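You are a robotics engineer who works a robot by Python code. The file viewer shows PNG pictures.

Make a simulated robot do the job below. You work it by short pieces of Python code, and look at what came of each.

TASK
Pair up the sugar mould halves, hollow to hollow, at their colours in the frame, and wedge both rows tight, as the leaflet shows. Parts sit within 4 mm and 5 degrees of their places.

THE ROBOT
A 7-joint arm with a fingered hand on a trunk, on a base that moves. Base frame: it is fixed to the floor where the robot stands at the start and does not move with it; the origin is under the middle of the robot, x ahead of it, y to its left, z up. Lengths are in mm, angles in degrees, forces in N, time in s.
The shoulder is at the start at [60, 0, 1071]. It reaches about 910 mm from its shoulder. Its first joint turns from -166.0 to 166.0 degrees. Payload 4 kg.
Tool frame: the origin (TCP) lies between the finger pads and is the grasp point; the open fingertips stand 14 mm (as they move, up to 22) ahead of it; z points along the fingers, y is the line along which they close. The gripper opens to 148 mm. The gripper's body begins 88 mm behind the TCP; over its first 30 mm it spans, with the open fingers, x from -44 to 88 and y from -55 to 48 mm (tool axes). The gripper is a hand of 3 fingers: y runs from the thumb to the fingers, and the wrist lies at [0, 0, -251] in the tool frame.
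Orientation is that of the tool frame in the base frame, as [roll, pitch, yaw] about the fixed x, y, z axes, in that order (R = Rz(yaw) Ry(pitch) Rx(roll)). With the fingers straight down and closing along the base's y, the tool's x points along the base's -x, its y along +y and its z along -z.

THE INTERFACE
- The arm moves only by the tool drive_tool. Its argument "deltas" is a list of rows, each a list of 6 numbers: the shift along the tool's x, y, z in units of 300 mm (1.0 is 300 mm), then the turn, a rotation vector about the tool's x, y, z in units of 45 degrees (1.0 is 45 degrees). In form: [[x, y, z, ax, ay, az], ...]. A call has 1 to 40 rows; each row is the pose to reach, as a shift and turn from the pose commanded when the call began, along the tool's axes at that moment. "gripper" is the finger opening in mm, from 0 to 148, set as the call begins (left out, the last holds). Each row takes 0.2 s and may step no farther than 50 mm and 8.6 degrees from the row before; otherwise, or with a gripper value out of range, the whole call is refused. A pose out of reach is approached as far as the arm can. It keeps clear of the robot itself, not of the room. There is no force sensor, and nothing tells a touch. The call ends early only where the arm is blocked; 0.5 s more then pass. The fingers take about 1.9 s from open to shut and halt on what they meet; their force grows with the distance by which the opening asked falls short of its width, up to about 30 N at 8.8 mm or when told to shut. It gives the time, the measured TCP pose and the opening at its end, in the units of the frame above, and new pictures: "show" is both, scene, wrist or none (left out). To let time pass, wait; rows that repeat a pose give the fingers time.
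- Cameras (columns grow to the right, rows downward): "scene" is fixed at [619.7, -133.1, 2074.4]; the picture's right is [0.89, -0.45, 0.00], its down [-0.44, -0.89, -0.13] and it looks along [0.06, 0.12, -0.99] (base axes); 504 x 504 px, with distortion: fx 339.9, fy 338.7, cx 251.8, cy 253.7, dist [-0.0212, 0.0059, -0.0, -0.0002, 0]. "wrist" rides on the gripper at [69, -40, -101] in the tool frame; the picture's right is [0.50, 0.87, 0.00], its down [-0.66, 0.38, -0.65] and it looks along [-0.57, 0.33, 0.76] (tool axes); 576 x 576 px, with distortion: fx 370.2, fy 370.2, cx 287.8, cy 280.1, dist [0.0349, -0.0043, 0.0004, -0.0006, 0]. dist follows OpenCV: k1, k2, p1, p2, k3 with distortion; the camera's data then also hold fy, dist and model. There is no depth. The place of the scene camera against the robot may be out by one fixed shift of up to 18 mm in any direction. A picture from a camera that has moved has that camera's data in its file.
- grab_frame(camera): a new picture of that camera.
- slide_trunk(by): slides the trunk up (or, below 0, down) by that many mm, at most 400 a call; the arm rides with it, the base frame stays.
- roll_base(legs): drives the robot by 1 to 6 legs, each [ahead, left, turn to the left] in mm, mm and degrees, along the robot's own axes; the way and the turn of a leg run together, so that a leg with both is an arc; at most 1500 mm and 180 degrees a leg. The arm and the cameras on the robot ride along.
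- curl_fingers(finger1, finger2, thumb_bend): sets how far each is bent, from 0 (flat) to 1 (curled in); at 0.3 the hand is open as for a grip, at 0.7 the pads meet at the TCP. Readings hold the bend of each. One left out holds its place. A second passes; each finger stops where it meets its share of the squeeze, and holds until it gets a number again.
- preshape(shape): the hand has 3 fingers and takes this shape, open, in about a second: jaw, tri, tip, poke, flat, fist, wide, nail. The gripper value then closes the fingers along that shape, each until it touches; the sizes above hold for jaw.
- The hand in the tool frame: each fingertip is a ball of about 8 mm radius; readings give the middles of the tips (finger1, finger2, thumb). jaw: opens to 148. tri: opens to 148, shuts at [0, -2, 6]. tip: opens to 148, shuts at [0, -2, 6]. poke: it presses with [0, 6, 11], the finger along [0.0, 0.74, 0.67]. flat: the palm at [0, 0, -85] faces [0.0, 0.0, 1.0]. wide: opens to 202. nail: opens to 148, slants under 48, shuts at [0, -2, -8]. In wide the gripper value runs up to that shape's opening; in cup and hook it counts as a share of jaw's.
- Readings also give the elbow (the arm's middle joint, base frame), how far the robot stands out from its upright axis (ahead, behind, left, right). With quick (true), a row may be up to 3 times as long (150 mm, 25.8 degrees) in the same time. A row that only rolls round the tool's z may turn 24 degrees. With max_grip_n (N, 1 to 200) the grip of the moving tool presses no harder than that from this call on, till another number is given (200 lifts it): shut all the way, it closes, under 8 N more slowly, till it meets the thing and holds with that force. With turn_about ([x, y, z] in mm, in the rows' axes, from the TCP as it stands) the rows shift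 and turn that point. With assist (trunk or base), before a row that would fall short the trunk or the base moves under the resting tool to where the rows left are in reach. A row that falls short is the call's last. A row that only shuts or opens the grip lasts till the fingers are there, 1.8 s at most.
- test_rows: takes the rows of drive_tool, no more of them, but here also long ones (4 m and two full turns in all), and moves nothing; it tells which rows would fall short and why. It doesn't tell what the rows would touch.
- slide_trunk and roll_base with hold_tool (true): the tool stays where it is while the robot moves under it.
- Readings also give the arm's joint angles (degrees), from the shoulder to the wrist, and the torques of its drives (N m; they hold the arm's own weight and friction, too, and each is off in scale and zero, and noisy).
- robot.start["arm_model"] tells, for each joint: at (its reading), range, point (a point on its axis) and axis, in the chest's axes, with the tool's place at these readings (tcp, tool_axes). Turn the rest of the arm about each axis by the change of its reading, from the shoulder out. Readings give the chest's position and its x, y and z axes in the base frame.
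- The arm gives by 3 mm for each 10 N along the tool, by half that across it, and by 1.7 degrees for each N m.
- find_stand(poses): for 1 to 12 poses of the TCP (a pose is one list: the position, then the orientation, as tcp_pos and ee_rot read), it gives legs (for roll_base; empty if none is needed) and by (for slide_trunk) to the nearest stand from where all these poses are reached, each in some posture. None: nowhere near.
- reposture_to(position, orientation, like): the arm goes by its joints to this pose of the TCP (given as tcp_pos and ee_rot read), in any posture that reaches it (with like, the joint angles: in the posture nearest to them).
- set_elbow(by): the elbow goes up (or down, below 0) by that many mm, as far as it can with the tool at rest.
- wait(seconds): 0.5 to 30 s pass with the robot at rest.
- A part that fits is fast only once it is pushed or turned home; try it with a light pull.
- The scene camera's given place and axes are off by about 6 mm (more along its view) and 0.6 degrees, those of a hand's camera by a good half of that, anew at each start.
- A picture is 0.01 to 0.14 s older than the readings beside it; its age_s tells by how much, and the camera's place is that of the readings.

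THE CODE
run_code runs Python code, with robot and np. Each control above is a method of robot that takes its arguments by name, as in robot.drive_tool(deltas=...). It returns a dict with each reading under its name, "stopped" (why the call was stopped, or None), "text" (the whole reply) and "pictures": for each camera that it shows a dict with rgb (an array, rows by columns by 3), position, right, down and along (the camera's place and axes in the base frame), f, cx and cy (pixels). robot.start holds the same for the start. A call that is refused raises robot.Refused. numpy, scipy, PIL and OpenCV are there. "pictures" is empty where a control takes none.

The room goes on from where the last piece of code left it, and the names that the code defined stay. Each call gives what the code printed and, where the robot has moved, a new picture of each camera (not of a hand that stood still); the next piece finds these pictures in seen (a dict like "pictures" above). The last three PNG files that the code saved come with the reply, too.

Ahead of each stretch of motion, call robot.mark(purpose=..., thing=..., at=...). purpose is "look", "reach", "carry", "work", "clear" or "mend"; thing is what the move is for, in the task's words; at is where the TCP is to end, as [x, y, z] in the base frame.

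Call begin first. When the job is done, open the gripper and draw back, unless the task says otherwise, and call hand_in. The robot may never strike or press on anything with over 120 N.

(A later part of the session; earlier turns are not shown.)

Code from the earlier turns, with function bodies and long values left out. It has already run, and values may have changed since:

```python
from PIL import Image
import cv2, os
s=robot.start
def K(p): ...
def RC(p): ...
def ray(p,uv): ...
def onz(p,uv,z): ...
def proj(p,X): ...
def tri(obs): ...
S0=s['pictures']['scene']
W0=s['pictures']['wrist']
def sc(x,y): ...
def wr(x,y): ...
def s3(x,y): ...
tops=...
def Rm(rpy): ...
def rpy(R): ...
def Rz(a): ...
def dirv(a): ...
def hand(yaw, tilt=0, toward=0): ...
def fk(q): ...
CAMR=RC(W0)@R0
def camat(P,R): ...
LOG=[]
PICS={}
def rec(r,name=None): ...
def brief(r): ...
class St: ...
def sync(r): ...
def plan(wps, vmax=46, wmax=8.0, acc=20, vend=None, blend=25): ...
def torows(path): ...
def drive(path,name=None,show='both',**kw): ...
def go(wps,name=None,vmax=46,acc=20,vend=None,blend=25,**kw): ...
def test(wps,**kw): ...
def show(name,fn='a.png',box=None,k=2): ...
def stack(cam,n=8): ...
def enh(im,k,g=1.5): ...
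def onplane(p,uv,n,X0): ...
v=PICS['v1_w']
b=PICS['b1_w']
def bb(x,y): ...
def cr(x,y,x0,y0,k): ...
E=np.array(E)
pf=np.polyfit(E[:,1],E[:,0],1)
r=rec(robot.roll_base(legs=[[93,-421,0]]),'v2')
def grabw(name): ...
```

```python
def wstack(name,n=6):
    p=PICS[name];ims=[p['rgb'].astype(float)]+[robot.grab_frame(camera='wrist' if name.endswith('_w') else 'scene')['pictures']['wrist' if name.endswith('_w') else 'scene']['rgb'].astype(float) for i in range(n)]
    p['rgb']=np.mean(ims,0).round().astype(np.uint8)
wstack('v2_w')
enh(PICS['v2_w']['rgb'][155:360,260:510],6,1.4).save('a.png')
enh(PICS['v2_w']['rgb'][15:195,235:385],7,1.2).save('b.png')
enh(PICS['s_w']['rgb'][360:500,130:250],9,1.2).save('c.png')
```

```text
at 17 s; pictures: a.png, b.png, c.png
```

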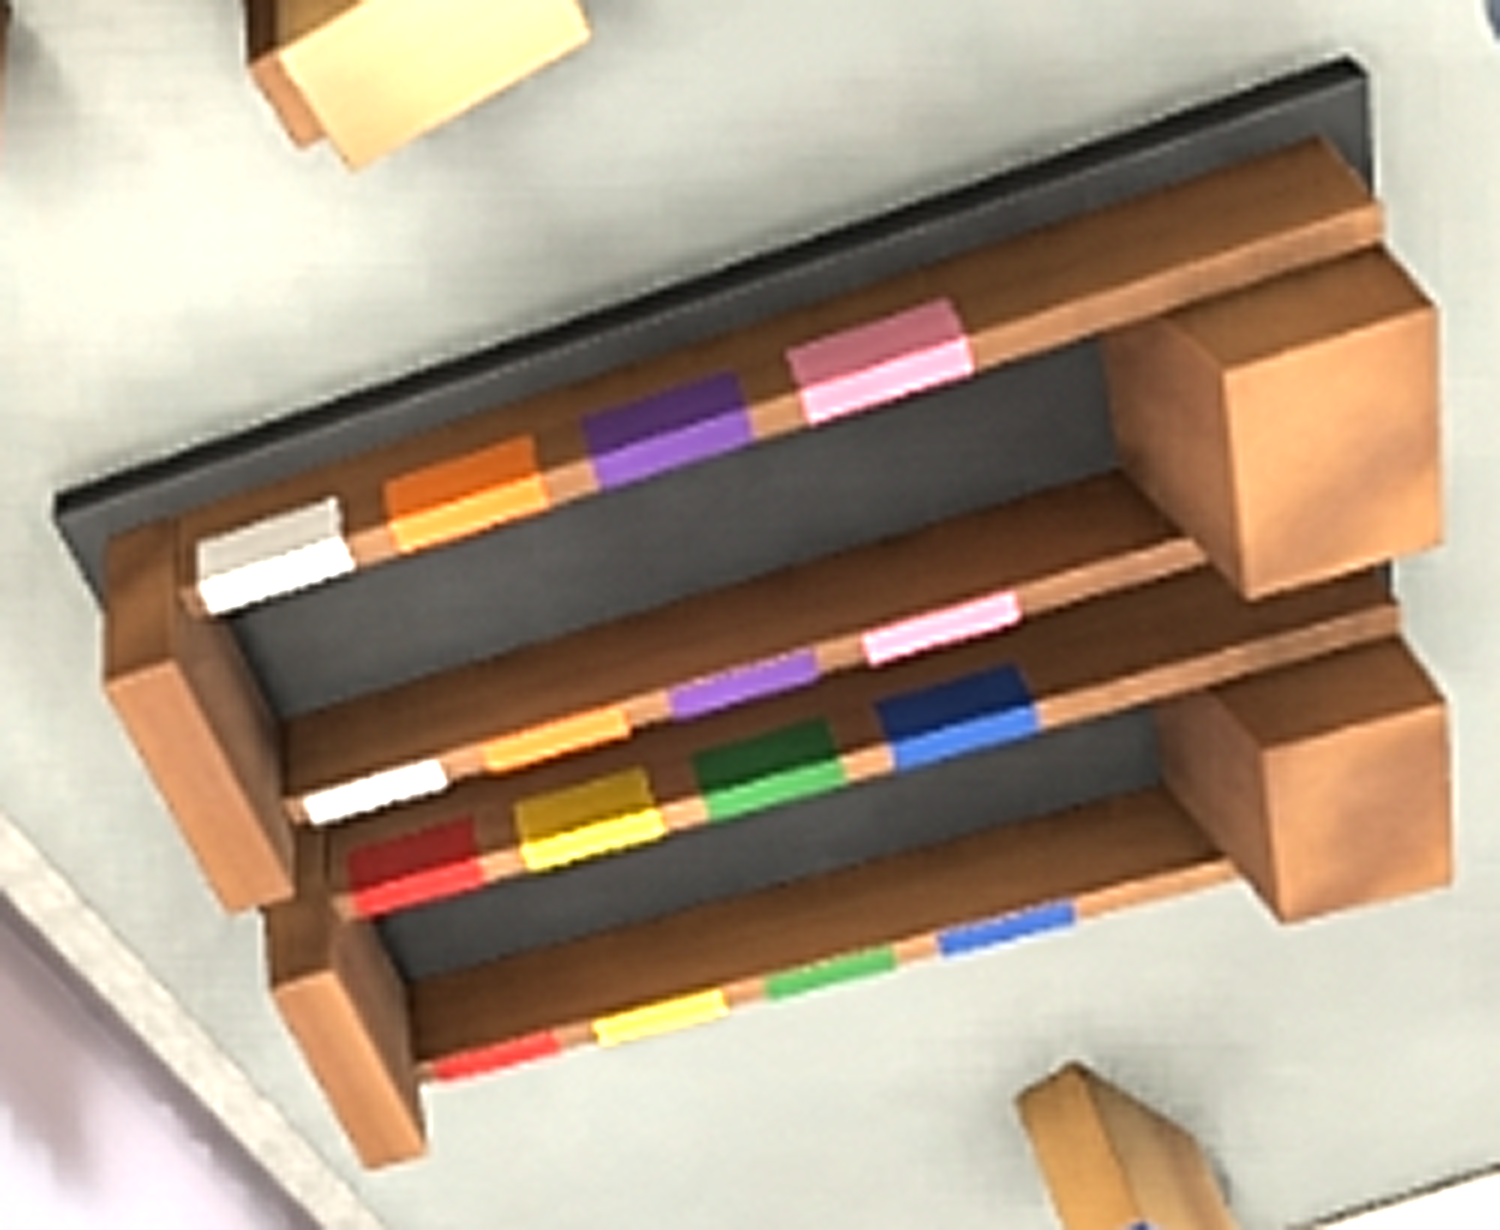

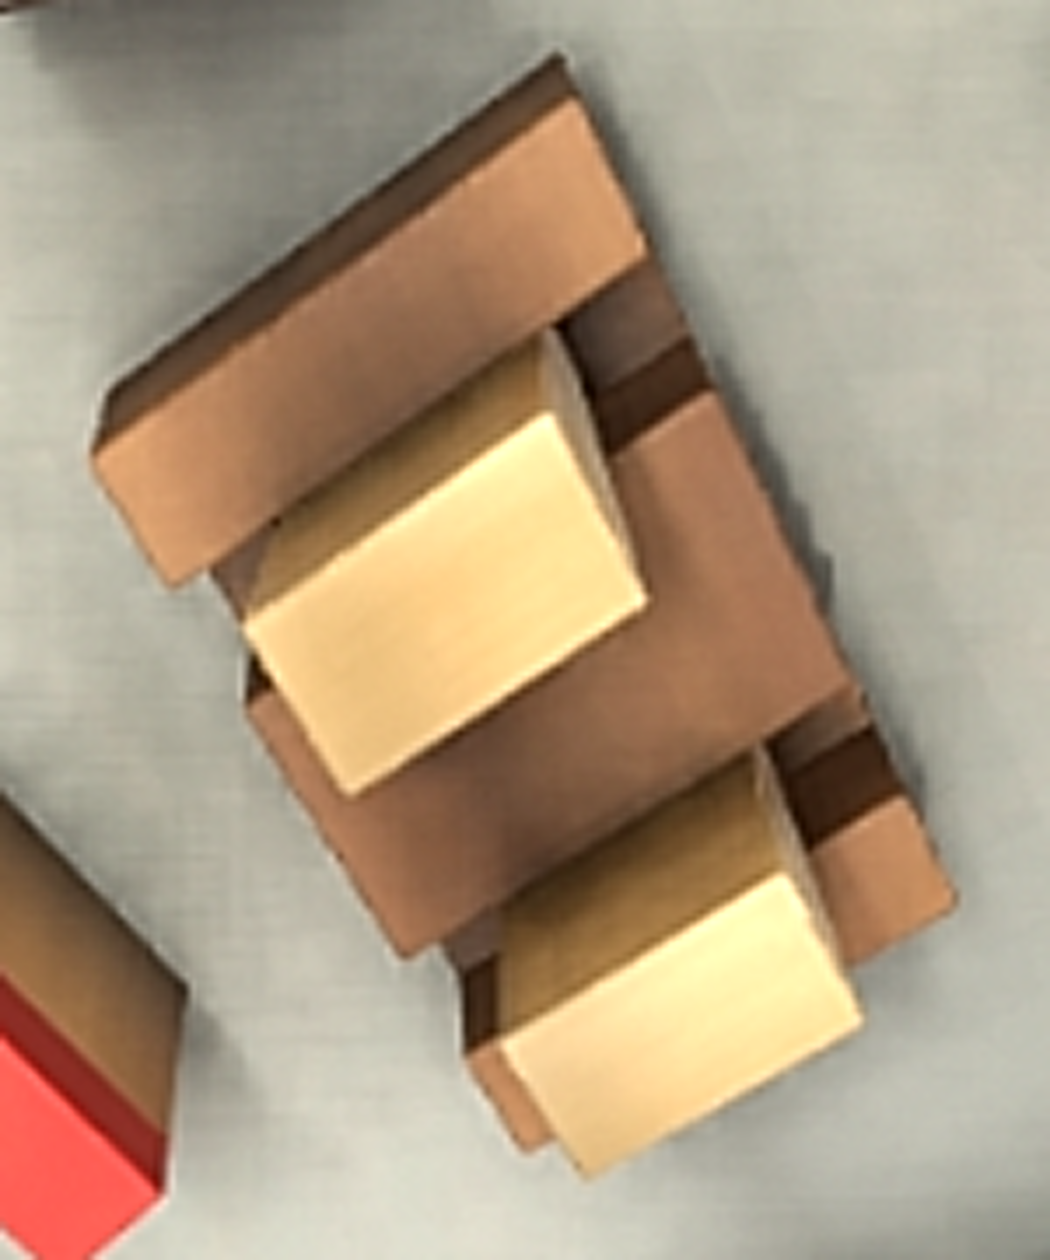

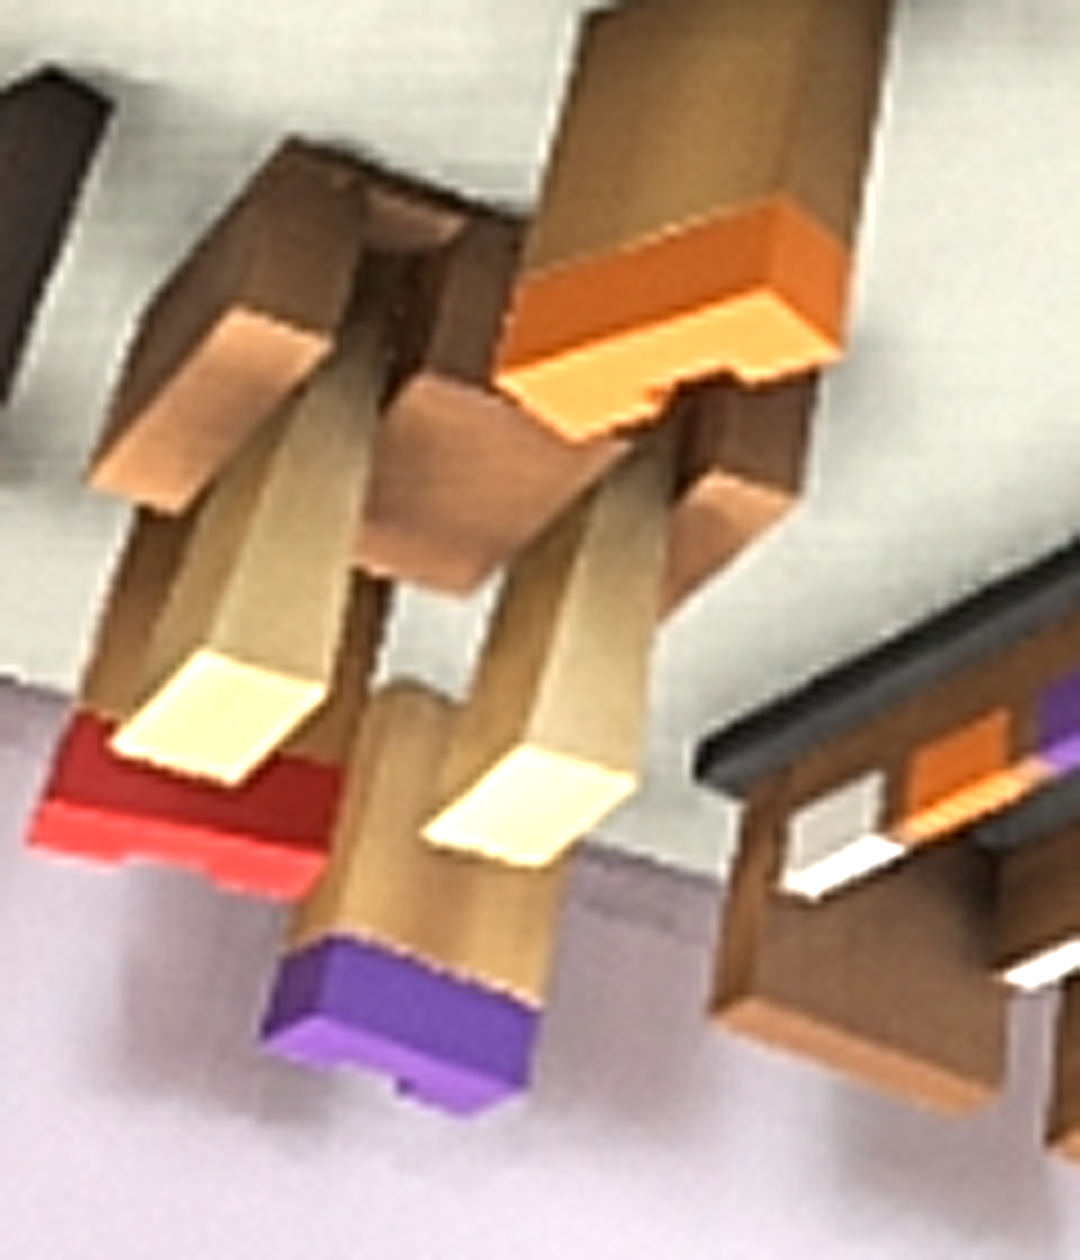

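```python
V2=PICS['v2_w']
a2=lambda x,y: cr(x,y,260,155,6)
b2=lambda x,y: cr(x,y,235,15,7)
c2=lambda x,y: cr(x,y,130,360,9)
pts={'blkB near R':[(V2,a2(1438,306)),(b,bb(183,380))],
'blkB near L':[(V2,a2(1441,547)),(b,bb(367,472))],
'blkB far L':[(V2,a2(1250,598)),(b,bb(323,543))],
'blkB far R':[(V2,a2(1224,375)),(b,bb(148,457))],
'blkA near R':[(V2,a2(1446,702)),(b,bb(493,546))],
'blkA near L':[(V2,a2(1452,883)),(b,bb(647,623))],
'blkA far L':[(V2,a2(1288,923)),(b,bb(596,683))],
'blkA far R':[(V2,a2(1266,749)),(b,bb(451,608))],
'wallA far L':[(V2,a2(371,1169)),(b,bb(385,961))],
'wallA near L':[(V2,a2(427,1155)),(b,bb(397,947))],
'wallA near R':[(V2,a2(329,972)),(b,bb(218,877))],
'plate near R top':[(V2,a2(1367,75)),(b,bb(222,243))],
'plate near R bot':[(V2,a2(1350,58)),(b,bb(232,229))],
'plate far R top':[(V2,a2(57,516)),(W0,c2(697,778))],
'wallB near R':[(V2,a2(171,658)),(W0,c2(745,995))],
'wallB near L':[(V2,a2(294,893)),(W0,c2(1002,1090))],
'rail A R near end':[(V2,a2(1398,606)),(b,bb(512,452))],
'blue AR':[(V2,a2(1038,725)),(b,bb(425,621))],
'wedge1 a':[(V2,b2(550,412)),(W0,c2(205,652))],
'wedge1 b':[(V2,b2(648,598)),(W0,c2(327,687))],
'wedge1 c':[(V2,b2(352,795)),(W0,c2(232,783))],
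'wedge1 d':[(V2,b2(243,622)),(W0,c2(110,745))],
'wedge2 a':[(V2,b2(785,872)),(W0,c2(523,744))],
'wedge2 b':[(V2,b2(863,1018)),(W0,c2(637,778))],
'wedge2 c':[(V2,b2(585,1180)),(W0,c2(538,866))],
'wedge2 d':[(V2,b2(500,1042)),(W0,c2(422,833))],
'stand a':[(V2,b2(575,98)),(W0,c2(238,308))],
'stand b':[(V2,b2(647,252)),(W0,c2(332,340))],
'stand c':[(V2,b2(712,390)),(W0,c2(425,373))],
'stand d':[(V2,b2(90,457)),(W0,c2(87,487))],
'stand e':[(V2,b2(960,900)),(W0,c2(803,497))],
}
TP={}
for k,o in pts.items():
    X,e=tri(o);TP[k]=X
o=TP['wallA near L'];FY=-15.5
for k,X in TP.items(): print(k,X,Rz(-FY)@(X-[o[0],o[1],0]),np.abs(tri(pts[k])[1]).max())
```

```text
blkB near R [685.9  68.4 893.8] [-228.1 -154.3  893.8] 0.3
blkB near L [700.1 119.3 893.3] [-228.1 -101.4  893.3] 0.9
blkB far L [732.6 109.8 894.2] [-194.1 -101.9  894.2] 0.1
blkB far R [719.3  59.9 893.6] [-193.6 -153.5  893.6] 0.6
blkA near R [711.6 157.8 894.4] [-227.3  -61.2  894.4] 0.1
blkA near L [725.5 209.  893.8] [-227.5   -8.2  893.8] 0.7
blkA far L [757.2 199.  895.6] [-194.3   -9.4  895.6] 0.1
blkA far R [743.7 149.4 894.2] [-194.1  -60.8  894.2] 0.3
wallA far L [960.7 152.8 890.8] [ 14.2   0.5 890.8] 0.7
wallA near L [946.9 156.1 891.6] [  0.    0.  891.6] 0.5
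wallA near R [928.7  88.8 891.8] [  0.4 -69.8 891.8] 0.9
plate near R top [673.1  55.7 842.5] [-237.  -170.   842.5] 0.6
plate near R bot [672.8  55.4 835. ] [-237.2 -170.3  835. ] 0.1
plate far R top [924.  -15.2 840. ] [  23.7 -171.2  840. ] 0.4
wallB near R [903.8  -3.  890.8] [   0.9 -164.8  890.8] 1.0
wallB near L [922.   64.2 890.6] [  0.5 -95.2 890.6] 1.0
rail A R near end [704.9 154.3 863.4] [-232.7  -66.5  863.4] 4.6
blue AR [778.9 137.8 871.1] [-157.1  -62.5  871.1] 0.3
wedge1 a [ 765.5 -151.7  915.4] [ -92.6 -345.1  915.4] 0.2
wedge1 b [ 767.3 -130.3  915.6] [ -96.6 -324.   915.6] 0.7
wedge1 c [ 806.7 -133.9  916. ] [ -57.6 -316.9  916. ] 0.7
wedge1 d [ 805.1 -155.8  915. ] [ -53.3 -338.5  915. ] 0.5
wedge2 a [771.  -94.8 915.4] [-102.5 -288.8  915.4] 0.8
wedge2 b [772.7 -73.5 915.8] [-106.5 -267.8  915.8] 0.8
wedge2 c [812.5 -76.7 915.7] [ -67.3 -260.2  915.7] 0.7
wedge2 d [810.5 -98.8 915.5] [ -63.3 -282.   915.5] 0.9
stand a [ 748.8 -165.6  865.6] [-105.  -362.9  865.6] 0.0
stand b [ 750.5 -148.2  865.8] [-108.  -345.7  865.8] 0.4
stand c [ 752.  -131.   866.2] [-111.1 -328.8  866.2] 0.3
stand d [ 818.2 -172.   865.9] [ -36.4 -350.6  865.9] 0.2
stand e [758.2 -56.8 866.3] [-124.9 -255.6  866.3] 0.5
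at 17 s; pictures: none, as the robot has not moved
```

```python
src=r'''
from scipy.optimize import least_squares
from scipy.ndimage import map_coordinates
from scipy.spatial import ConvexHull
BE=[(0,1),(1,3),(3,2),(2,0),(4,5),(5,7),(7,6),(6,4),(0,4),(1,5),(2,6),(3,7)]
def box(x0,x1,y0,y1,z0,z1,x0t=None,x1t=None):
    x0t=x0 if x0t is None else x0t;x1t=x1 if x1t is None else x1t
    return np.array([[x0,y0,z0],[x1,y0,z0],[x0,y1,z0],[x1,y1,z0],[x0t,y0,z1],[x1t,y0,z1],[x0t,y1,z1],[x1t,y1,z1]],float)
def bedges(V,skip=()): return [(V[i],V[j]) for k,(i,j) in enumerate(BE) if k not in skip]
def shape(kind,P):
    if kind=='half':
        t,w,h,hb,nw,nd=P['hT']/2,P['hW']/2,P['hH'],P['hH']-P['hB'],P['nW']/2,P['nD']
        V=box(-t,t,-w,w,0,h);E=bedges(V,skip=(5,))
        E+=[([t,-w,h],[t,-nw,h]),([t,nw,h],[t,w,h]),([t-nd,-nw,h],[t-nd,nw,h]),([t,-nw,h],[t-nd,-nw,h]),([t,nw,h],[t-nd,nw,h])]
        E+=[([-t,-w,hb],[-t,w,hb]),([-t,-w,hb],[t,-w,hb]),([-t,w,hb],[t,w,hb]),([t,-w,hb],[t,-8,hb]),([t,8,hb],[t,w,hb])]
        return [V],np.array(E,float)
    if kind=='spacer':
        V=box(-P['sT']/2,P['sT']/2,-P['sW']/2,P['sW']/2,0,P['sH']);return [V],np.array(bedges(V))
    if kind=='wedge':  # flat face at x=0 looking +x, slant on the -x side
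        V=box(-P['wB'],0,-P['wW']/2,P['wW']/2,0,P['wH'],x0t=-P['wT']);return [V],np.array(bedges(V))
    if kind=='stand':
        w=P['tW']/2;h=P['tH'];a,b,c=P['tA'],P['tB'],P['tC']
        Vs=[box(-c,-b,-w,w,0,h),box(-a,a,-w,w,0,h),box(b,c,-w,w,0,h)]
        return Vs+[box(-c,c,-w,w,0,5)],np.array(sum([bedges(V,skip=(0,1,2,3)) for V in Vs],[]))
    if kind=='frame':
        Vs=[box(-P['pN'],P['pF'],-P['pW'],P['pW'],-P['pT'],0)];E=bedges(Vs[0],skip=(0,1,2,3))
        for yc in (P['rY'],-P['rY']):
            s=P['rS']/2;o=s+P['rT'];h=P['rH']
            L=[box(0,P['eT'],yc-o,yc+o,0,P['eH']),box(-P['kN'],-P['kB'],yc-P['kW']/2,yc+P['kW']/2,0,P['kH'],x1t=-P['kT'])]
            for V in L: E+=bedges(V)
            for sg in (1,-1):
                y0,y1=sorted([yc+sg*s,yc+sg*o]);V=box(-P['kN'],0,y0,y1,0,h);L.append(V);E+=bedges(V)
                for k in range(4):
                    for d in (-1,1):
                        x=-P['cP']*(k+.5)+d*P['cL']/2;E.append(([x,y0,h+.3],[x,y1,h+.3]))
            Vs+=L
        return Vs,np.array(E,float)
def rv(v): return cv2.Rodrigues(np.radians(np.array(v,float)))[0]
def rz(a):
    a=np.radians(a);c,s=np.cos(a),np.sin(a);return np.array([[c,-s,0],[s,c,0],[0,0,1.]])
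def objpose(n,P):
    R=rz(P[n+'.a'])
    if n+'.rx' in P: R=R@rv([P[n+'.rx'],P[n+'.ry'],0])
    return np.array([P[n+'.x'],P[n+'.y'],P[ZREF[n]] if n in ZREF else P[n+'.z']]),R
def toolpose(pn,P):
    p=PICS[pn];g=lambda k:P.get(pn+'.'+k,0.)
    return np.array(p['tcp'])+[g('x'),g('y'),g('z')],rv([g('rx'),g('ry'),g('rz')])@Rm(p['rot'])
def handeye(P):
    return np.array([69+P['he.x'],-40+P['he.y'],-101+P['he.z']]),CAMR0@rv([P['he.rx'],P['he.ry'],P['he.rz']]).T
def campose(pn,P):
    if pn.endswith('_s'):
        return S0['position']+[P['sc.x'],P['sc.y'],P['sc.z']],SCR0@rv([P['sc.rx'],P['sc.ry'],P['sc.rz']]).T
    T,R=toolpose(pn,P);t,M=handeye(P);return T+R@t,M@R.T
def cam(pn,P=None):
    o,M=campose(pn,P or PAR);c=dict(PICS[pn]);c['position']=o;c['right'],c['down'],c['along']=M;return c
def fproj(p,o,M,X):
    Y=(X-o)@M.T;x=Y[:,0]/Y[:,2];y=Y[:,1]/Y[:,2];k1,k2,p1,p2,_=p['dist'];r2=x*x+y*y;f=1+k1*r2+k2*r2*r2
    return np.c_[p['f']*(x*f+2*p1*x*y+p2*(r2+2*x*x))+p['cx'],p['fy']*(y*f+p1*(r2+2*y*y)+2*p2*x*y)+p['cy']],Y[:,2],r2
def wpose(n,pn,P):
    t,R=objpose(n,P)
    if n in HELD:
        T,Rt=toolpose(pn,P);F=HELD[n];return T+Rt@F@t,Rt@F@R
    return t,R
def fingercaps(pn,P):
    p=PICS[pn];T,R=toolpose(pn,P);out=[]
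    for tip in p.get('tips',TIPS0):
        tip=np.array(tip,float);d=np.r_[tip[:2]/np.linalg.norm(tip[:2]),0];base=d*36+[0,0,-88]
        for t in np.linspace(0,1,16):
            out.append((T+R@(tip*(1-t)+base*t+d*4*np.sin(np.pi*t)),9.3+5*min(1,2*t)))
    return out
def samples(pn,P,step=2.5,only=None):
    p=PICS[pn];o,M=campose(pn,P);H=p['rgb'].shape[0];pl=[];ed={}
    for n in SEEN[pn]:
        Vs,E=shape(KIND[n],P);t,R=wpose(n,pn,P)
        for V in Vs: pl.append(ConvexHull(V@R.T+t).equations)
        ed[n]=E@R.T+t
    caps=fingercaps(pn,P) if pn.endswith('_w') else []
    out={}
    for n,E in ed.items():
        if only is not None and n not in only: continue
        I=[];TT=[]
        a,za,_=fproj(p,o,M,E[:,0]);b,zb,_=fproj(p,o,M,E[:,1])
        for i in range(len(E)):
            if min(za[i],zb[i])<15: continue
            L=min(np.linalg.norm(a[i]-b[i]),900)
            if L<3.5: continue
            k=int(min(40,max(1,(L-3)/step)));m=1.5/L
            I+=[i]*k;TT+=list(m+(1-2*m)*(np.arange(k)+.5)/k)
        if not I: continue
        I=np.array(I);TT=np.array(TT);X=E[I,0]+(E[I,1]-E[I,0])*TT[:,None]
        uv,z,r2=fproj(p,o,M,X);ok=(uv>4).all(1)&(uv<H-5).all(1)&(r2<1.5)
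        D=o-X;dist=np.linalg.norm(D,axis=1);D/=dist[:,None]
        for eq in pl:
            num=-(X@eq[:,:3].T+eq[:,3]+0.15);den=D@eq[:,:3].T;den[np.abs(den)<1e-9]=1e-9
            tt=num/den;t0=np.where(den<0,tt,-1e9).max(1);t1=np.where(den>0,tt,1e9).min(1)
            ok&=~(np.minimum(t1,dist)>np.maximum(t0,0)+0.05)
        for c,rad in caps:
            s=((c-X)*D).sum(1);dd=np.linalg.norm(X+D*s[:,None]-c,axis=1);ok&=~((dd<rad)&(s>-3)&(s<dist))
        if 'mask' in p: ok&=~p['mask'][np.clip(uv[:,1],0,H-1).astype(int),np.clip(uv[:,0],0,H-1).astype(int)]
        if ok.sum()==0: continue
        X2=X+(E[I,1]-E[I,0])*0.01;tg=fproj(p,o,M,X2)[0]-uv;tg/=np.linalg.norm(tg,axis=1)[:,None]
        out[n]=(I[ok],TT[ok],uv[ok],tg[ok])
    return out
def measure(pn,P,R=3,only=None,thr=7):
    p=PICS[pn];im=p['rgb'].astype(float);out=[]
    S=samples(pn,P,only=only)
    for n,(I,TT,uv,tg) in S.items():
        nr=np.c_[-tg[:,1],tg[:,0]];s=np.arange(-R-1,R+1.01,.25);u=np.array([-1.2,0,1.2])
        G=uv[:,None,None,:]+nr[:,None,None,:]*s[None,:,None,None]+tg[:,None,None,:]*u[None,None,:,None]
        pr=np.stack([map_coordinates(im[...,c],[G[...,1],G[...,0]],order=1,mode='nearest').mean(2) for c in range(3)],-1)
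        g=np.linalg.norm(pr[:,6:]-pr[:,:-6],axis=2)/1.5;sg=s[3:-3]
        pk=np.zeros_like(g,bool);pk[:,1:-1]=(g[:,1:-1]>=g[:,:-2])&(g[:,1:-1]>g[:,2:])
        sc_=np.where(pk&(g>thr),np.sqrt(g)*np.exp(-.5*(sg/(R*.6))**2),0);j=sc_.argmax(1);ii=np.arange(len(j));ok=sc_[ii,j]>0
        j=np.clip(j,1,len(sg)-2);y0,y1,y2=g[ii,j-1],g[ii,j],g[ii,j+1];d=sg[j]+.25*.5*(y0-y2)/np.minimum(y0-2*y1+y2,-1e-6)
        if ok.any(): out.append((pn,n,I[ok],TT[ok],(uv+nr*d[:,None])[ok],nr[ok],np.minimum(1,y1[ok]/25)))
    return out
def resid(Ms,P):
    sh={};cp={};out=[]
    for pn,n,I,TT,m,nr,w in Ms:
        k=KIND[n]
        if k not in sh: sh[k]=shape(k,P)[1]
        if pn not in cp: cp[pn]=campose(pn,P)
        E=sh[k];t,R=wpose(n,pn,P);X=(E[I,0]+(E[I,1]-E[I,0])*TT[:,None])@R.T+t
        out.append(((fproj(PICS[pn],*cp[pn],X)[0]-m)*nr).sum(1)*w)
    return out
def fit(pns,free,Rs=(4,2.5,1.5),only=None,prior={},quiet=False,extra=None):
    # prior: name->(mean,sigma); image residuals count with sigma 0.8 px (they are correlated)
    P=PAR
    for R in Rs:
        Ms=sum([measure(pn,P,R,only) for pn in pns],[])
        for it in range(4):
            rs=resid(Ms,P);r=np.concatenate(rs);off=np.r_[0,np.cumsum([len(x) for x in rs])];J=np.zeros((len(r),len(free)))
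            for j,k in enumerate(free):
                pre=k.split('.')[0]
                idx=[i for i,m in enumerate(Ms) if (pre not in KIND and pre not in PICS) or m[0]==pre or m[1]==pre]
                if not idx: continue
                v=P.get(k,0.);P[k]=v+1e-3;r2=resid([Ms[i] for i in idx],P);P[k]=v
                for i,x in zip(idx,r2): J[off[i]:off[i+1],j]=(x-rs[i])/1e-3
            c=R*0.3;w=1/(1+(r/c)**2)/0.8**2
            A=J.T@(J*w[:,None]);g=J.T@(w*r)
            for j,k in enumerate(free):
                mu,sg=prior.get(k,(P.get(k,0.),5.));A[j,j]+=1/sg**2;g[j]+=(P.get(k,0.)-mu)/sg**2
            dx=-np.linalg.solve(A,g)
            for j,k in enumerate(free): P[k]=P.get(k,0.)+dx[j]
    rs=resid(Ms,P);sd=np.sqrt(np.diag(np.linalg.inv(A)))
    if not quiet:
        for pn in pns:
            x=[r_ for r_,m in zip(rs,Ms) if m[0]==pn]
            if x: x=np.concatenate(x);print(pn,len(x),'med %.2f'%np.median(np.abs(x)),end=' | ')
        print()
    return dict(zip(free,sd))
def overlay(pn,fn='a.png',box_=None,k=2.5,only=None,gain=1.0):
    im=PICS[pn]['rgb'];H=im.shape[0];b=box_ or (0,0,H,H)
    a=cv2.resize(np.ascontiguousarray(im[b[1]:b[3],b[0]:b[2]]),None,fx=k,fy=k,interpolation=cv2.INTER_CUBIC)
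    a=np.clip(a*gain,0,255).astype(np.uint8)
    for n,(I,TT,uv,tg) in samples(pn,PAR,step=2.5,only=only).items():
        for q in (uv-b[:2]+.5)*k-.5: cv2.circle(a,(int(round(q[0]*8)),int(round(q[1]*8))),9,(0,255,255),-1,cv2.LINE_AA,3)
    Image.fromarray(a).save(fn)
def addobj(n,kind,x,y,a,z=None,zref=None,tilt=False):
    KIND[n]=kind;PAR[n+'.x']=x;PAR[n+'.y']=y;PAR[n+'.a']=a
    if zref: ZREF[n]=zref
    else: PAR[n+'.z']=z;ZREF.pop(n,None)
    if tilt: PAR[n+'.rx']=0.;PAR[n+'.ry']=0.
def pv(n): return {k.split('.')[1]:round(float(v),2) for k,v in PAR.items() if k.startswith(n+'.')}
def keys(n,ks='x y a'): return [n+'.'+k for k in ks.split()]
D6='x y z rx ry rz'
'''
exec(src)
def orth(M):
    u,_,vt=np.linalg.svd(M);return u@vt
Ms_=[RC(PICS[n])@Rm(PICS[n]['rot']) for n in('leaf_w','v1_w','v2_w')]
for M in Ms_: print(np.round(M,4).tolist())
CAMR0=orth(np.mean(Ms_+[CAMR],0));SCR0=orth(RC(S0));TIPS0=s['fingertips']
PICS['s_w']['tcp']=s['tcp_pos'];PICS['s_w']['rot']=s['ee_rot'];PICS['b1_w']['tcp']=LOG[1]['tcp_pos'];PICS['b1_w']['rot']=LOG[1]['ee_rot']
for n in('s_w','b1_w','leaf_w','v1_w','v2_w'):
    p=PICS[n];print(n,Rm(p['rot']).T@(p['position']-p['tcp']))
KIND={};ZREF={};HELD={};SEEN={}
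PAR=dict(hT=20,hW=52,hH=70,hB=16,nW=16,nD=7,sT=14,sW=52,sH=60,wB=10,wT=22,wW=40,wH=80,tW=70,tH=35,tA=20,tB=37,tC=55,
 pN=237,pF=24,pW=89,pT=9,rY=47.2,rS=54,rT=8,rH=30,eT=14,eH=50,kN=228,kB=186,kT=194,kW=52,kH=54,cP=40,cL=30,zt=831.)
for k in D6.split(): PAR['he.'+k]=0.;PAR['sc.'+k]=0.
fo=TP['wallA near L']+Rz(FY)@[0,-82.3,0]
addobj('F','frame',fo[0],fo[1],FY,z=840.5)
hol=dict(y1=63,y2=213,b1=15,v1=206,g1=-68,v2=-18,r1=3,r2=-68,p1=-116,g2=-65,w1=30,p2=-26,o1=206,w2=-28,b2=132,o2=62)
for n,uv in tops.items():
    X=onz(S0,sc(*uv),900);addobj(n,'half',X[0],X[1],hol[n],zref='zt')
addobj('s1','spacer',617,359,79,zref='zt')
X=onz(S0,sc(765,913),891);addobj('s2','spacer',X[0],X[1],63,zref='zt')
addobj('T','stand',788.4,-114.4,85,zref='zt')
addobj('k1','wedge',787,-132.1,85,z=835.5,tilt=True);addobj('k2','wedge',792.6,-75.1,85,z=835.5,tilt=True)
ALL=list(KIND)
for pn in('s_s','s_w','b1_w','v1_w','v2_w'): SEEN[pn]=list(ALL)
overlay('s_s','a.png',(140,85,370,370),5);overlay('v2_w','b.png');overlay('s_w','c.png')
```

```text
[[0.5002, 0.866, 0.0022], [-0.654, 0.3796, -0.6542], [-0.5674, 0.3259, 0.7562]]
[[0.5005, 0.8657, -0.0016], [-0.6558, 0.3779, -0.6534], [-0.5651, 0.3281, 0.7569]]
[[0.5027, 0.8644, 0.0008], [-0.6541, 0.381, -0.6535], [-0.5652, 0.328, 0.7569]]
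s_w [  67.1  -37.  -101.5]
b1_w [  67.5  -38.8 -101.3]
leaf_w [  68.6  -39.5 -100.9]
v1_w [  67.4  -38.2 -100.2]
v2_w [  67.   -39.9 -102.5]
at 17 s; pictures: a.png, b.png, c.png
```

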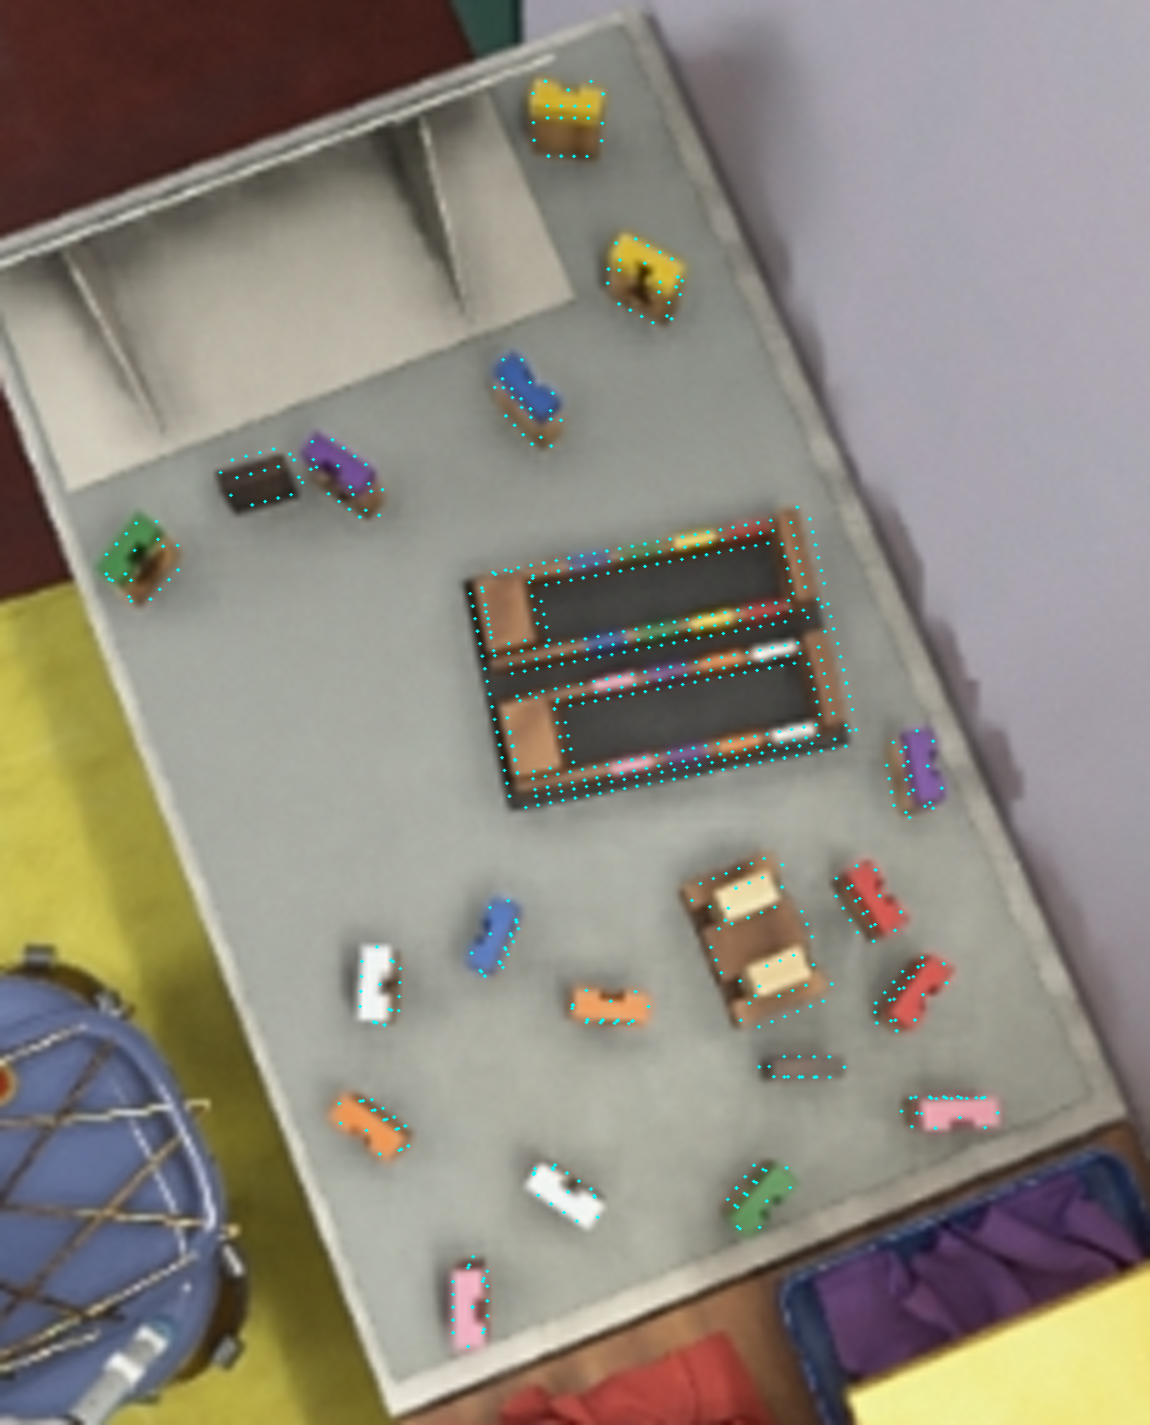

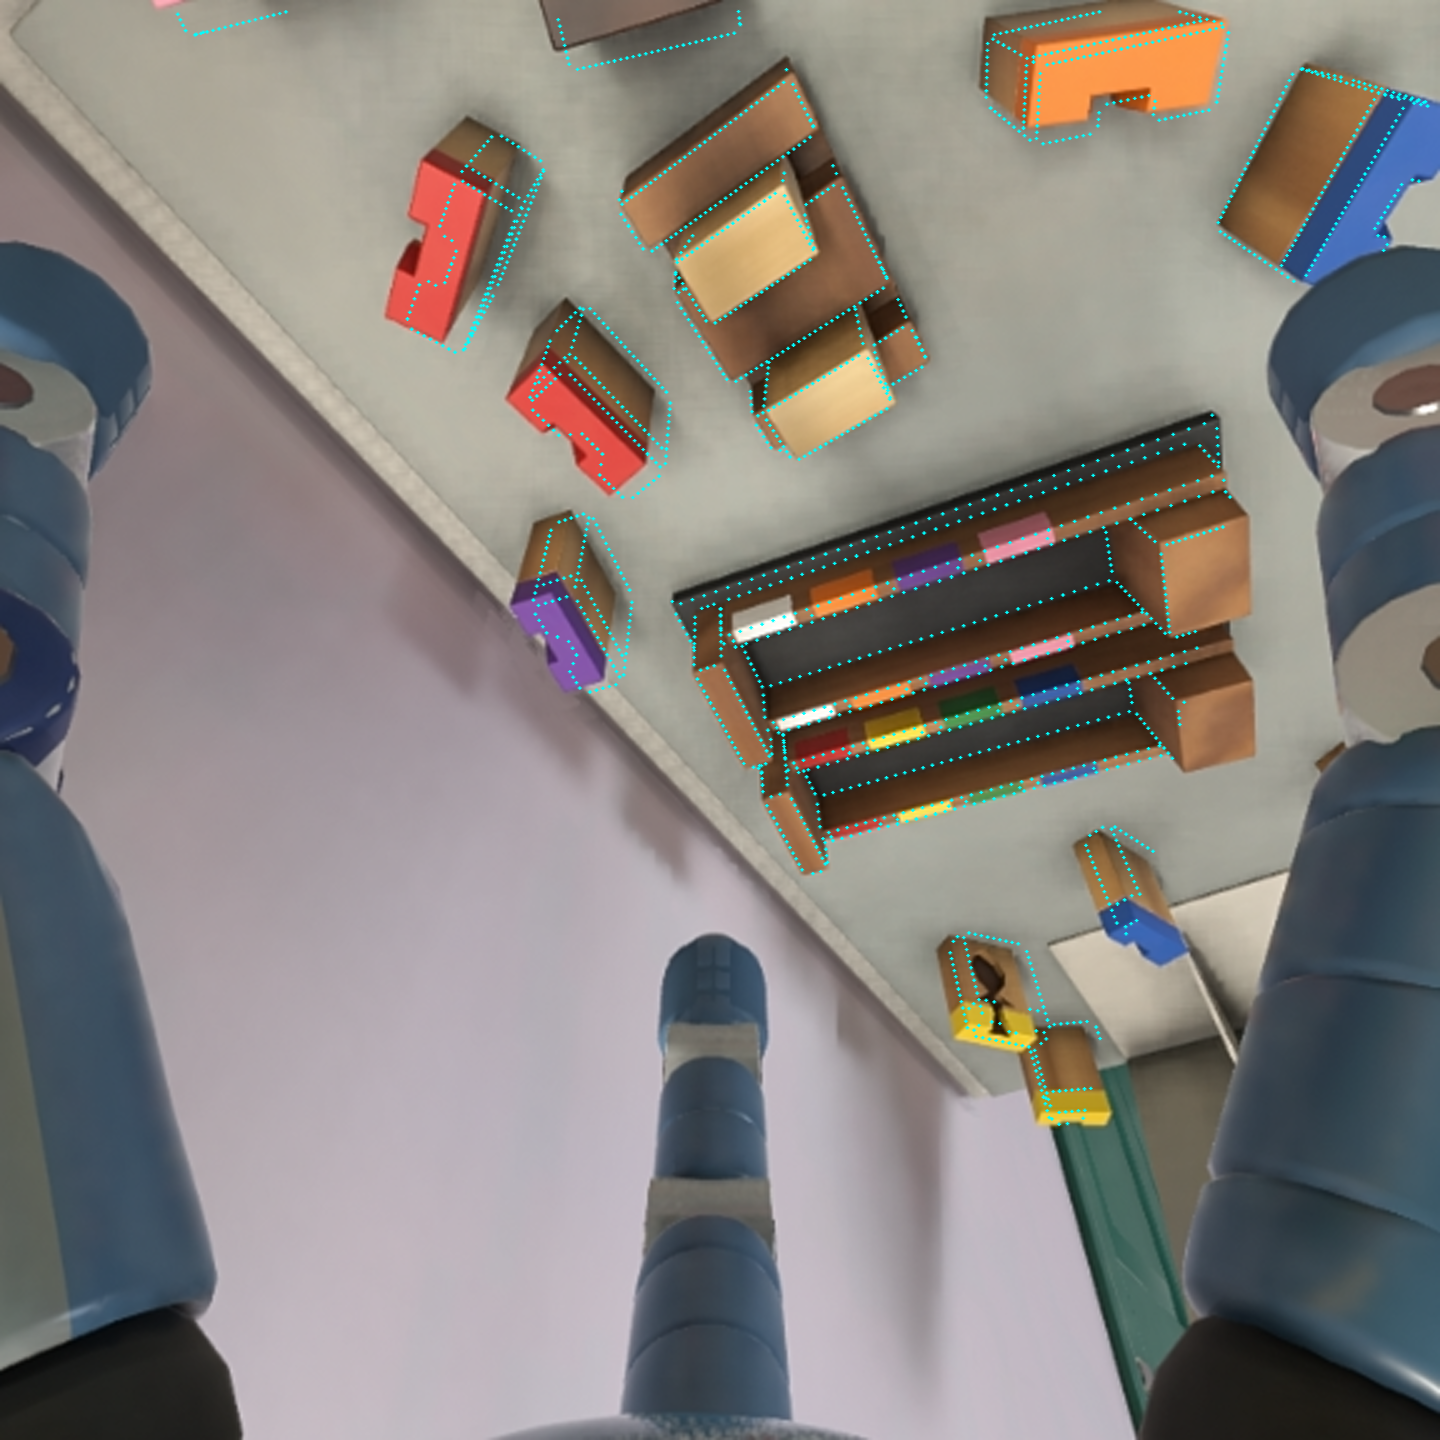

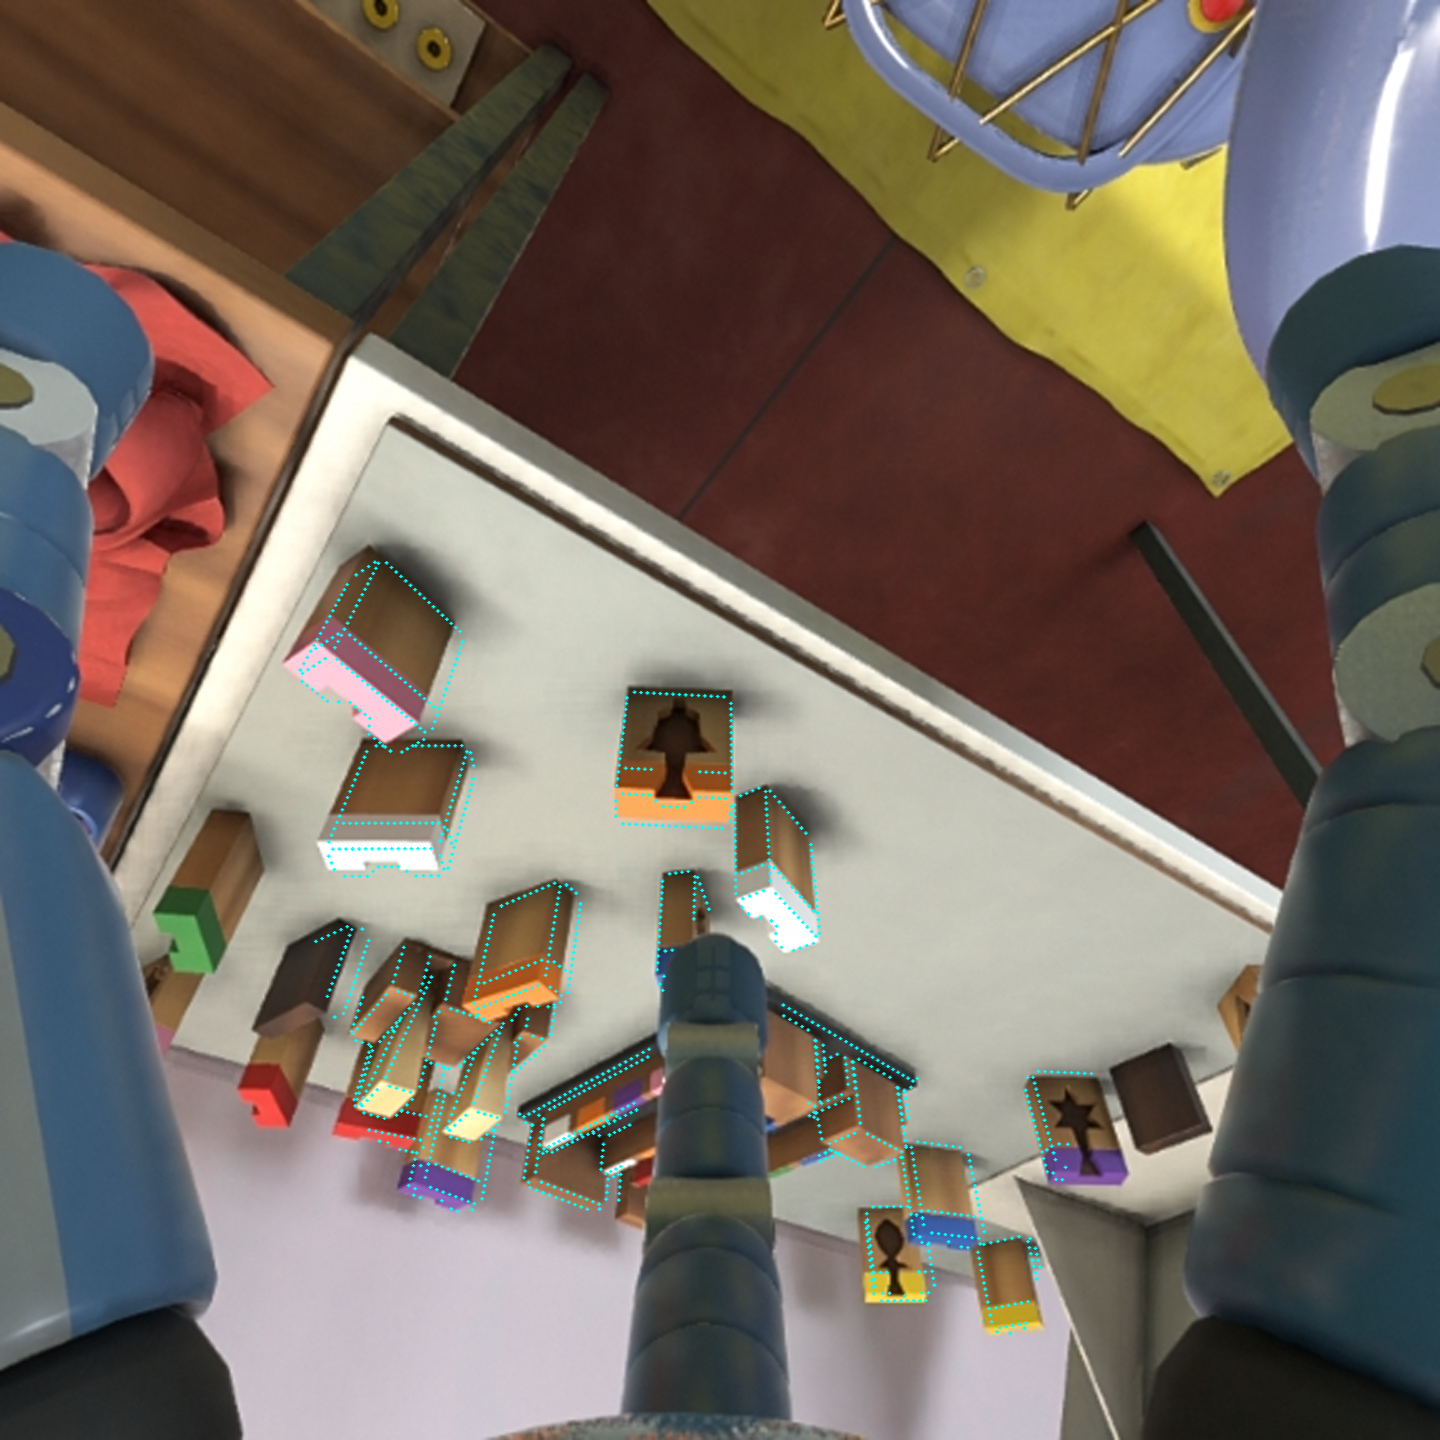

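```python
def polymask(polys,k=2.5):
    m=np.zeros((576,576),np.uint8)
    for P_ in polys: cv2.fillPoly(m,[np.round(np.array(P_)/k).astype(np.int32)],1)
    return cv2.dilate(m,np.ones((7,7),np.uint8))>0
MOPEN=polymask([[(0,240),(60,245),(130,290),(155,370),(140,420),(95,480),(90,640),(70,780),(130,920),(220,1280),(250,1440),(0,1440)],
 [(1440,245),(1340,265),(1270,340),(1275,420),(1320,500),(1315,600),(1335,745),(1300,790),(1210,1170),(1180,1290),(1130,1440),(1440,1440)],
 [(714,930),(670,950),(655,1020),(645,1200),(620,1400),(540,1440),(880,1440),(790,1400),(775,1200),(770,1020),(755,950)]])
for pn in('s_w','b1_w','v1_w','v2_w'): PICS[pn]['mask']=MOPEN
_fc=fingercaps
def fingercaps(pn,P):
    return [] if 'mask' in PICS[pn] else _fc(pn,P)
wc={'r1':('v2_w',wr(463,338)),'r2':('v2_w',wr(350,197)),'v2':('v2_w',wr(447,508)),'o2':('v2_w',wr(895,58)),'p2':('s_w',wr(283,545)),'w1':('s_w',wr(304,683)),'o1':('s_w',wr(539,643)),'w2':('s_w',wr(622,733)),'g2':('s_w',wr(152,756)),'g1':('b1_w',bb(1317,267)),'v1':('v1_w',wr(758,150)),'b1':('v1_w',wr(462,350)),'y2':('v1_w',wr(356,539)),'y1':('v1_w',wr(512,672))}
XW={n:onz(cam(pn),uv,901) for n,(pn,uv) in wc.items()}
def f(x):
    for k,v in zip(D6.split(),x): PAR['sc.'+k]=v
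    c=cam('s_s');return np.r_[np.concatenate([proj(c,X)-sc(*tops[n]) for n,X in XW.items()]),x[:3]/20,x[3:]/1.2]
o=least_squares(f,np.zeros(6));print(o.x,np.round(f(o.x),1))
c=cam('s_s')
for n,uv in tops.items():
    X=XW[n] if n in XW else onz(c,sc(*uv),901);PAR[n+'.x'],PAR[n+'.y']=X[:2]
X=onz(c,sc(765,913),891);PAR['s2.x'],PAR['s2.y']=X[:2]
WP=['s_w','b1_w','v1_w','v2_w']
def pri(pns):
    d={}
    for pn in pns:
        for k in 'xyz': d[pn+'.'+k]=(0,1.0);d[pn+'.r'+k]=(0,0.12)
    for k in 'xyz': d['he.'+k]=(0,2.);d['he.r'+k]=(0,0.3);d['sc.'+k]=(0,12);d['sc.r'+k]=(0,.6)
    return d
import time;t0=time.time()
objk=sum([keys(n) for n in ALL],[])
sd=fit(WP+['s_s'],objk+sum([keys(n,D6) for n in WP+['sc']],[])+['F.z','zt'],Rs=(5,3,2),prior=pri(WP))
shp='hT hW hH hB nW nD sT sW sH wB wT wW wH tW tH tA tB tC pN pF pW pT rY rS rT rH eT eH kN kB kT kW kH cP cL'.split()
sd=fit(WP+['s_s'],objk+sum([keys(n,D6) for n in WP+['sc','he']],[])+['F.z','zt']+shp+keys('k1','z rx ry')+keys('k2','z rx ry'),Rs=(2.5,1.5,1.5),prior=pri(WP))
print(time.time()-t0)
print({k:(round(PAR[k],1),round(sd[k],1)) for k in shp+['zt']})
for n in ALL+WP+['sc','he']: print(n,pv(n))
overlay('v2_w','b.png');overlay('s_w','c.png');overlay('b1_w','a.png')
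```

```text
[-1.6 -3.  19.7 -0.1  0.1 -1. ] [ 0.  -0.1 -0.1 -0.2 -0.1  0.2  0.7 -0.4 -0.7  1.3 -0.  -0.4  0.1 -0.2  0.   0.3 -0.6 -0.6 -0.4  0.2  0.   0.3  0.4 -0.   0.7 -0.8 -0.1  0.4 -0.1
 -0.1  1.  -0.1  0.1 -0.8]
s_w 1822 med 0.19 | b1_w 1184 med 0.25 | v1_w 786 med 0.21 | v2_w 2107 med 0.19 | s_s 788 med 0.20 | 
s_w 1790 med 0.14 | b1_w 1191 med 0.15 | v1_w 780 med 0.11 | v2_w 2092 med 0.11 | s_s 797 med 0.17 | 
12.03321623802185
{'hT': (np.float64(20.0), np.float64(0.1)), 'hW': (np.float64(52.0), np.float64(0.1)), 'hH': (np.float64(69.9), np.float64(0.2)), 'hB': (np.float64(16.5), np.float64(0.1)), 'nW': (np.float64(17.1), np.float64(0.3)), 'nD': (np.float64(5.9), np.float64(0.1)), 'sT': (np.float64(14.2), np.float64(0.1)), 'sW': (np.float64(51.2), np.float64(0.2)), 'sH': (np.float64(59.8), np.float64(0.3)), 'wB': (np.float64(8.7), np.float64(1.1)), 'wT': (np.float64(22.9), np.float64(0.2)), 'wW': (np.float64(39.5), np.float64(0.2)), 'wH': (np.float64(81.9), np.float64(3.1)), 'tW': (np.float64(69.8), np.float64(0.2)), 'tH': (np.float64(35.5), np.float64(0.4)), 'tA': (np.float64(20.1), np.float64(0.1)), 'tB': (np.float64(37.0), np.float64(0.1)), 'tC': (np.float64(54.6), np.float64(0.2)), 'pN': (np.float64(234.5), np.float64(0.4)), 'pF': (np.float64(24.2), np.float64(0.4)), 'pW': (np.float64(90.1), np.float64(0.2)), 'pT': (np.float64(9.0), np.float64(5.0)), 'rY': (np.float64(47.0), np.float64(0.1)), 'rS': (np.float64(53.8), np.float64(0.2)), 'rT': (np.float64(8.0), np.float64(0.1)), 'rH': (np.float64(27.7), np.float64(0.2)), 'eT': (np.float64(15.6), np.float64(0.2)), 'eH': (np.float64(49.2), np.float64(0.3)), 'kN': (np.float64(225.9), np.float64(0.4)), 'kB': (np.float64(184.4), np.float64(0.5)), 'kT': (np.float64(191.9), np.float64(0.4)), 'kW': (np.float64(53.1), np.float64(0.2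)), 'kH': (np.float64(49.6), np.float64(0.2)), 'cP': (np.float64(40.2), np.float64(0.1)), 'cL': (np.float64(30.1), np.float64(0.2)), 'zt': (np.float64(832.7), np.float64(1.8))}
F {'x': 923.54, 'y': 74.2, 'a': -15.61, 'z': 844.74}
y1 {'x': 956.01, 'y': 507.04, 'a': 53.29}
y2 {'x': 949.45, 'y': 364.04, 'a': 212.88}
b1 {'x': 826.55, 'y': 318.93, 'a': 15.05}
v1 {'x': 676.98, 'y': 330.21, 'a': 208.39}
g1 {'x': 513.12, 'y': 341.81, 'a': -62.48}
v2 {'x': 949.11, 'y': -62.71, 'a': -17.36}
r1 {'x': 873.76, 'y': -130.07, 'a': 4.39}
r2 {'x': 869.5, 'y': -202.92, 'a': -63.51}
p1 {'x': 852.08, 'y': -289.72, 'a': -115.3}
g2 {'x': 703.85, 'y': -279.63, 'a': -69.58}
w1 {'x': 583.56, 'y': -214.08, 'a': 28.92}
p2 {'x': 489.88, 'y': -252.54, 'a': -24.63}
o1 {'x': 482.93, 'y': -109.99, 'a': 206.88}
w2 {'x': 531.94, 'y': -23.33, 'a': -29.98}
b2 {'x': 620.89, 'y': -30.47, 'a': 129.38}
o2 {'x': 672.17, 'y': -112.87, 'a': 58.17}
s1 {'x': 617.15, 'y': 355.79, 'a': 79.21}
s2 {'x': 774.59, 'y': -214.53, 'a': 65.74}
T {'x': 788.21, 'y': -116.43, 'a': 84.78}
k1 {'x': 785.86, 'y': -139.94, 'a': 84.75, 'z': 835.96, 'rx': -0.05, 'ry': 4.53}
k2 {'x': 791.07, 'y': -83.43, 'a': 84.92, 'z': 835.86, 'rx': -0.04, 'ry': 4.64}
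s_w {'x': 0.25, 'y': 0.51, 'z': 0.6, 'rx': -0.13, 'ry': -0.11, 'rz': -0.06}
b1_w {'x': -0.15, 'y': 0.18, 'z': -0.3, 'rx': 0.05, 'ry': 0.06, 'rz': 0.04}
v1_w {'x': -0.8, 'y': -0.16, 'z': -0.12, 'rx': 0.06, 'ry': 0.06, 'rz': -0.05}
v2_w {'x': 0.67, 'y': -0.49, 'z': -0.27, 'rx': 0.01, 'ry': -0.04, 'rz': 0.08}
sc {'x': 4.99, 'y': -2.31, 'z': 14.65, 'rx': -0.1, 'ry': 0.21, 'rz': -0.67}
he {'x': 1.14, 'y': 0.51, 'z': 0.38, 'rx': 0.11, 'ry': -0.27, 'rz': -0.02}
at 17 s; pictures: b.png, c.png, a.png
```

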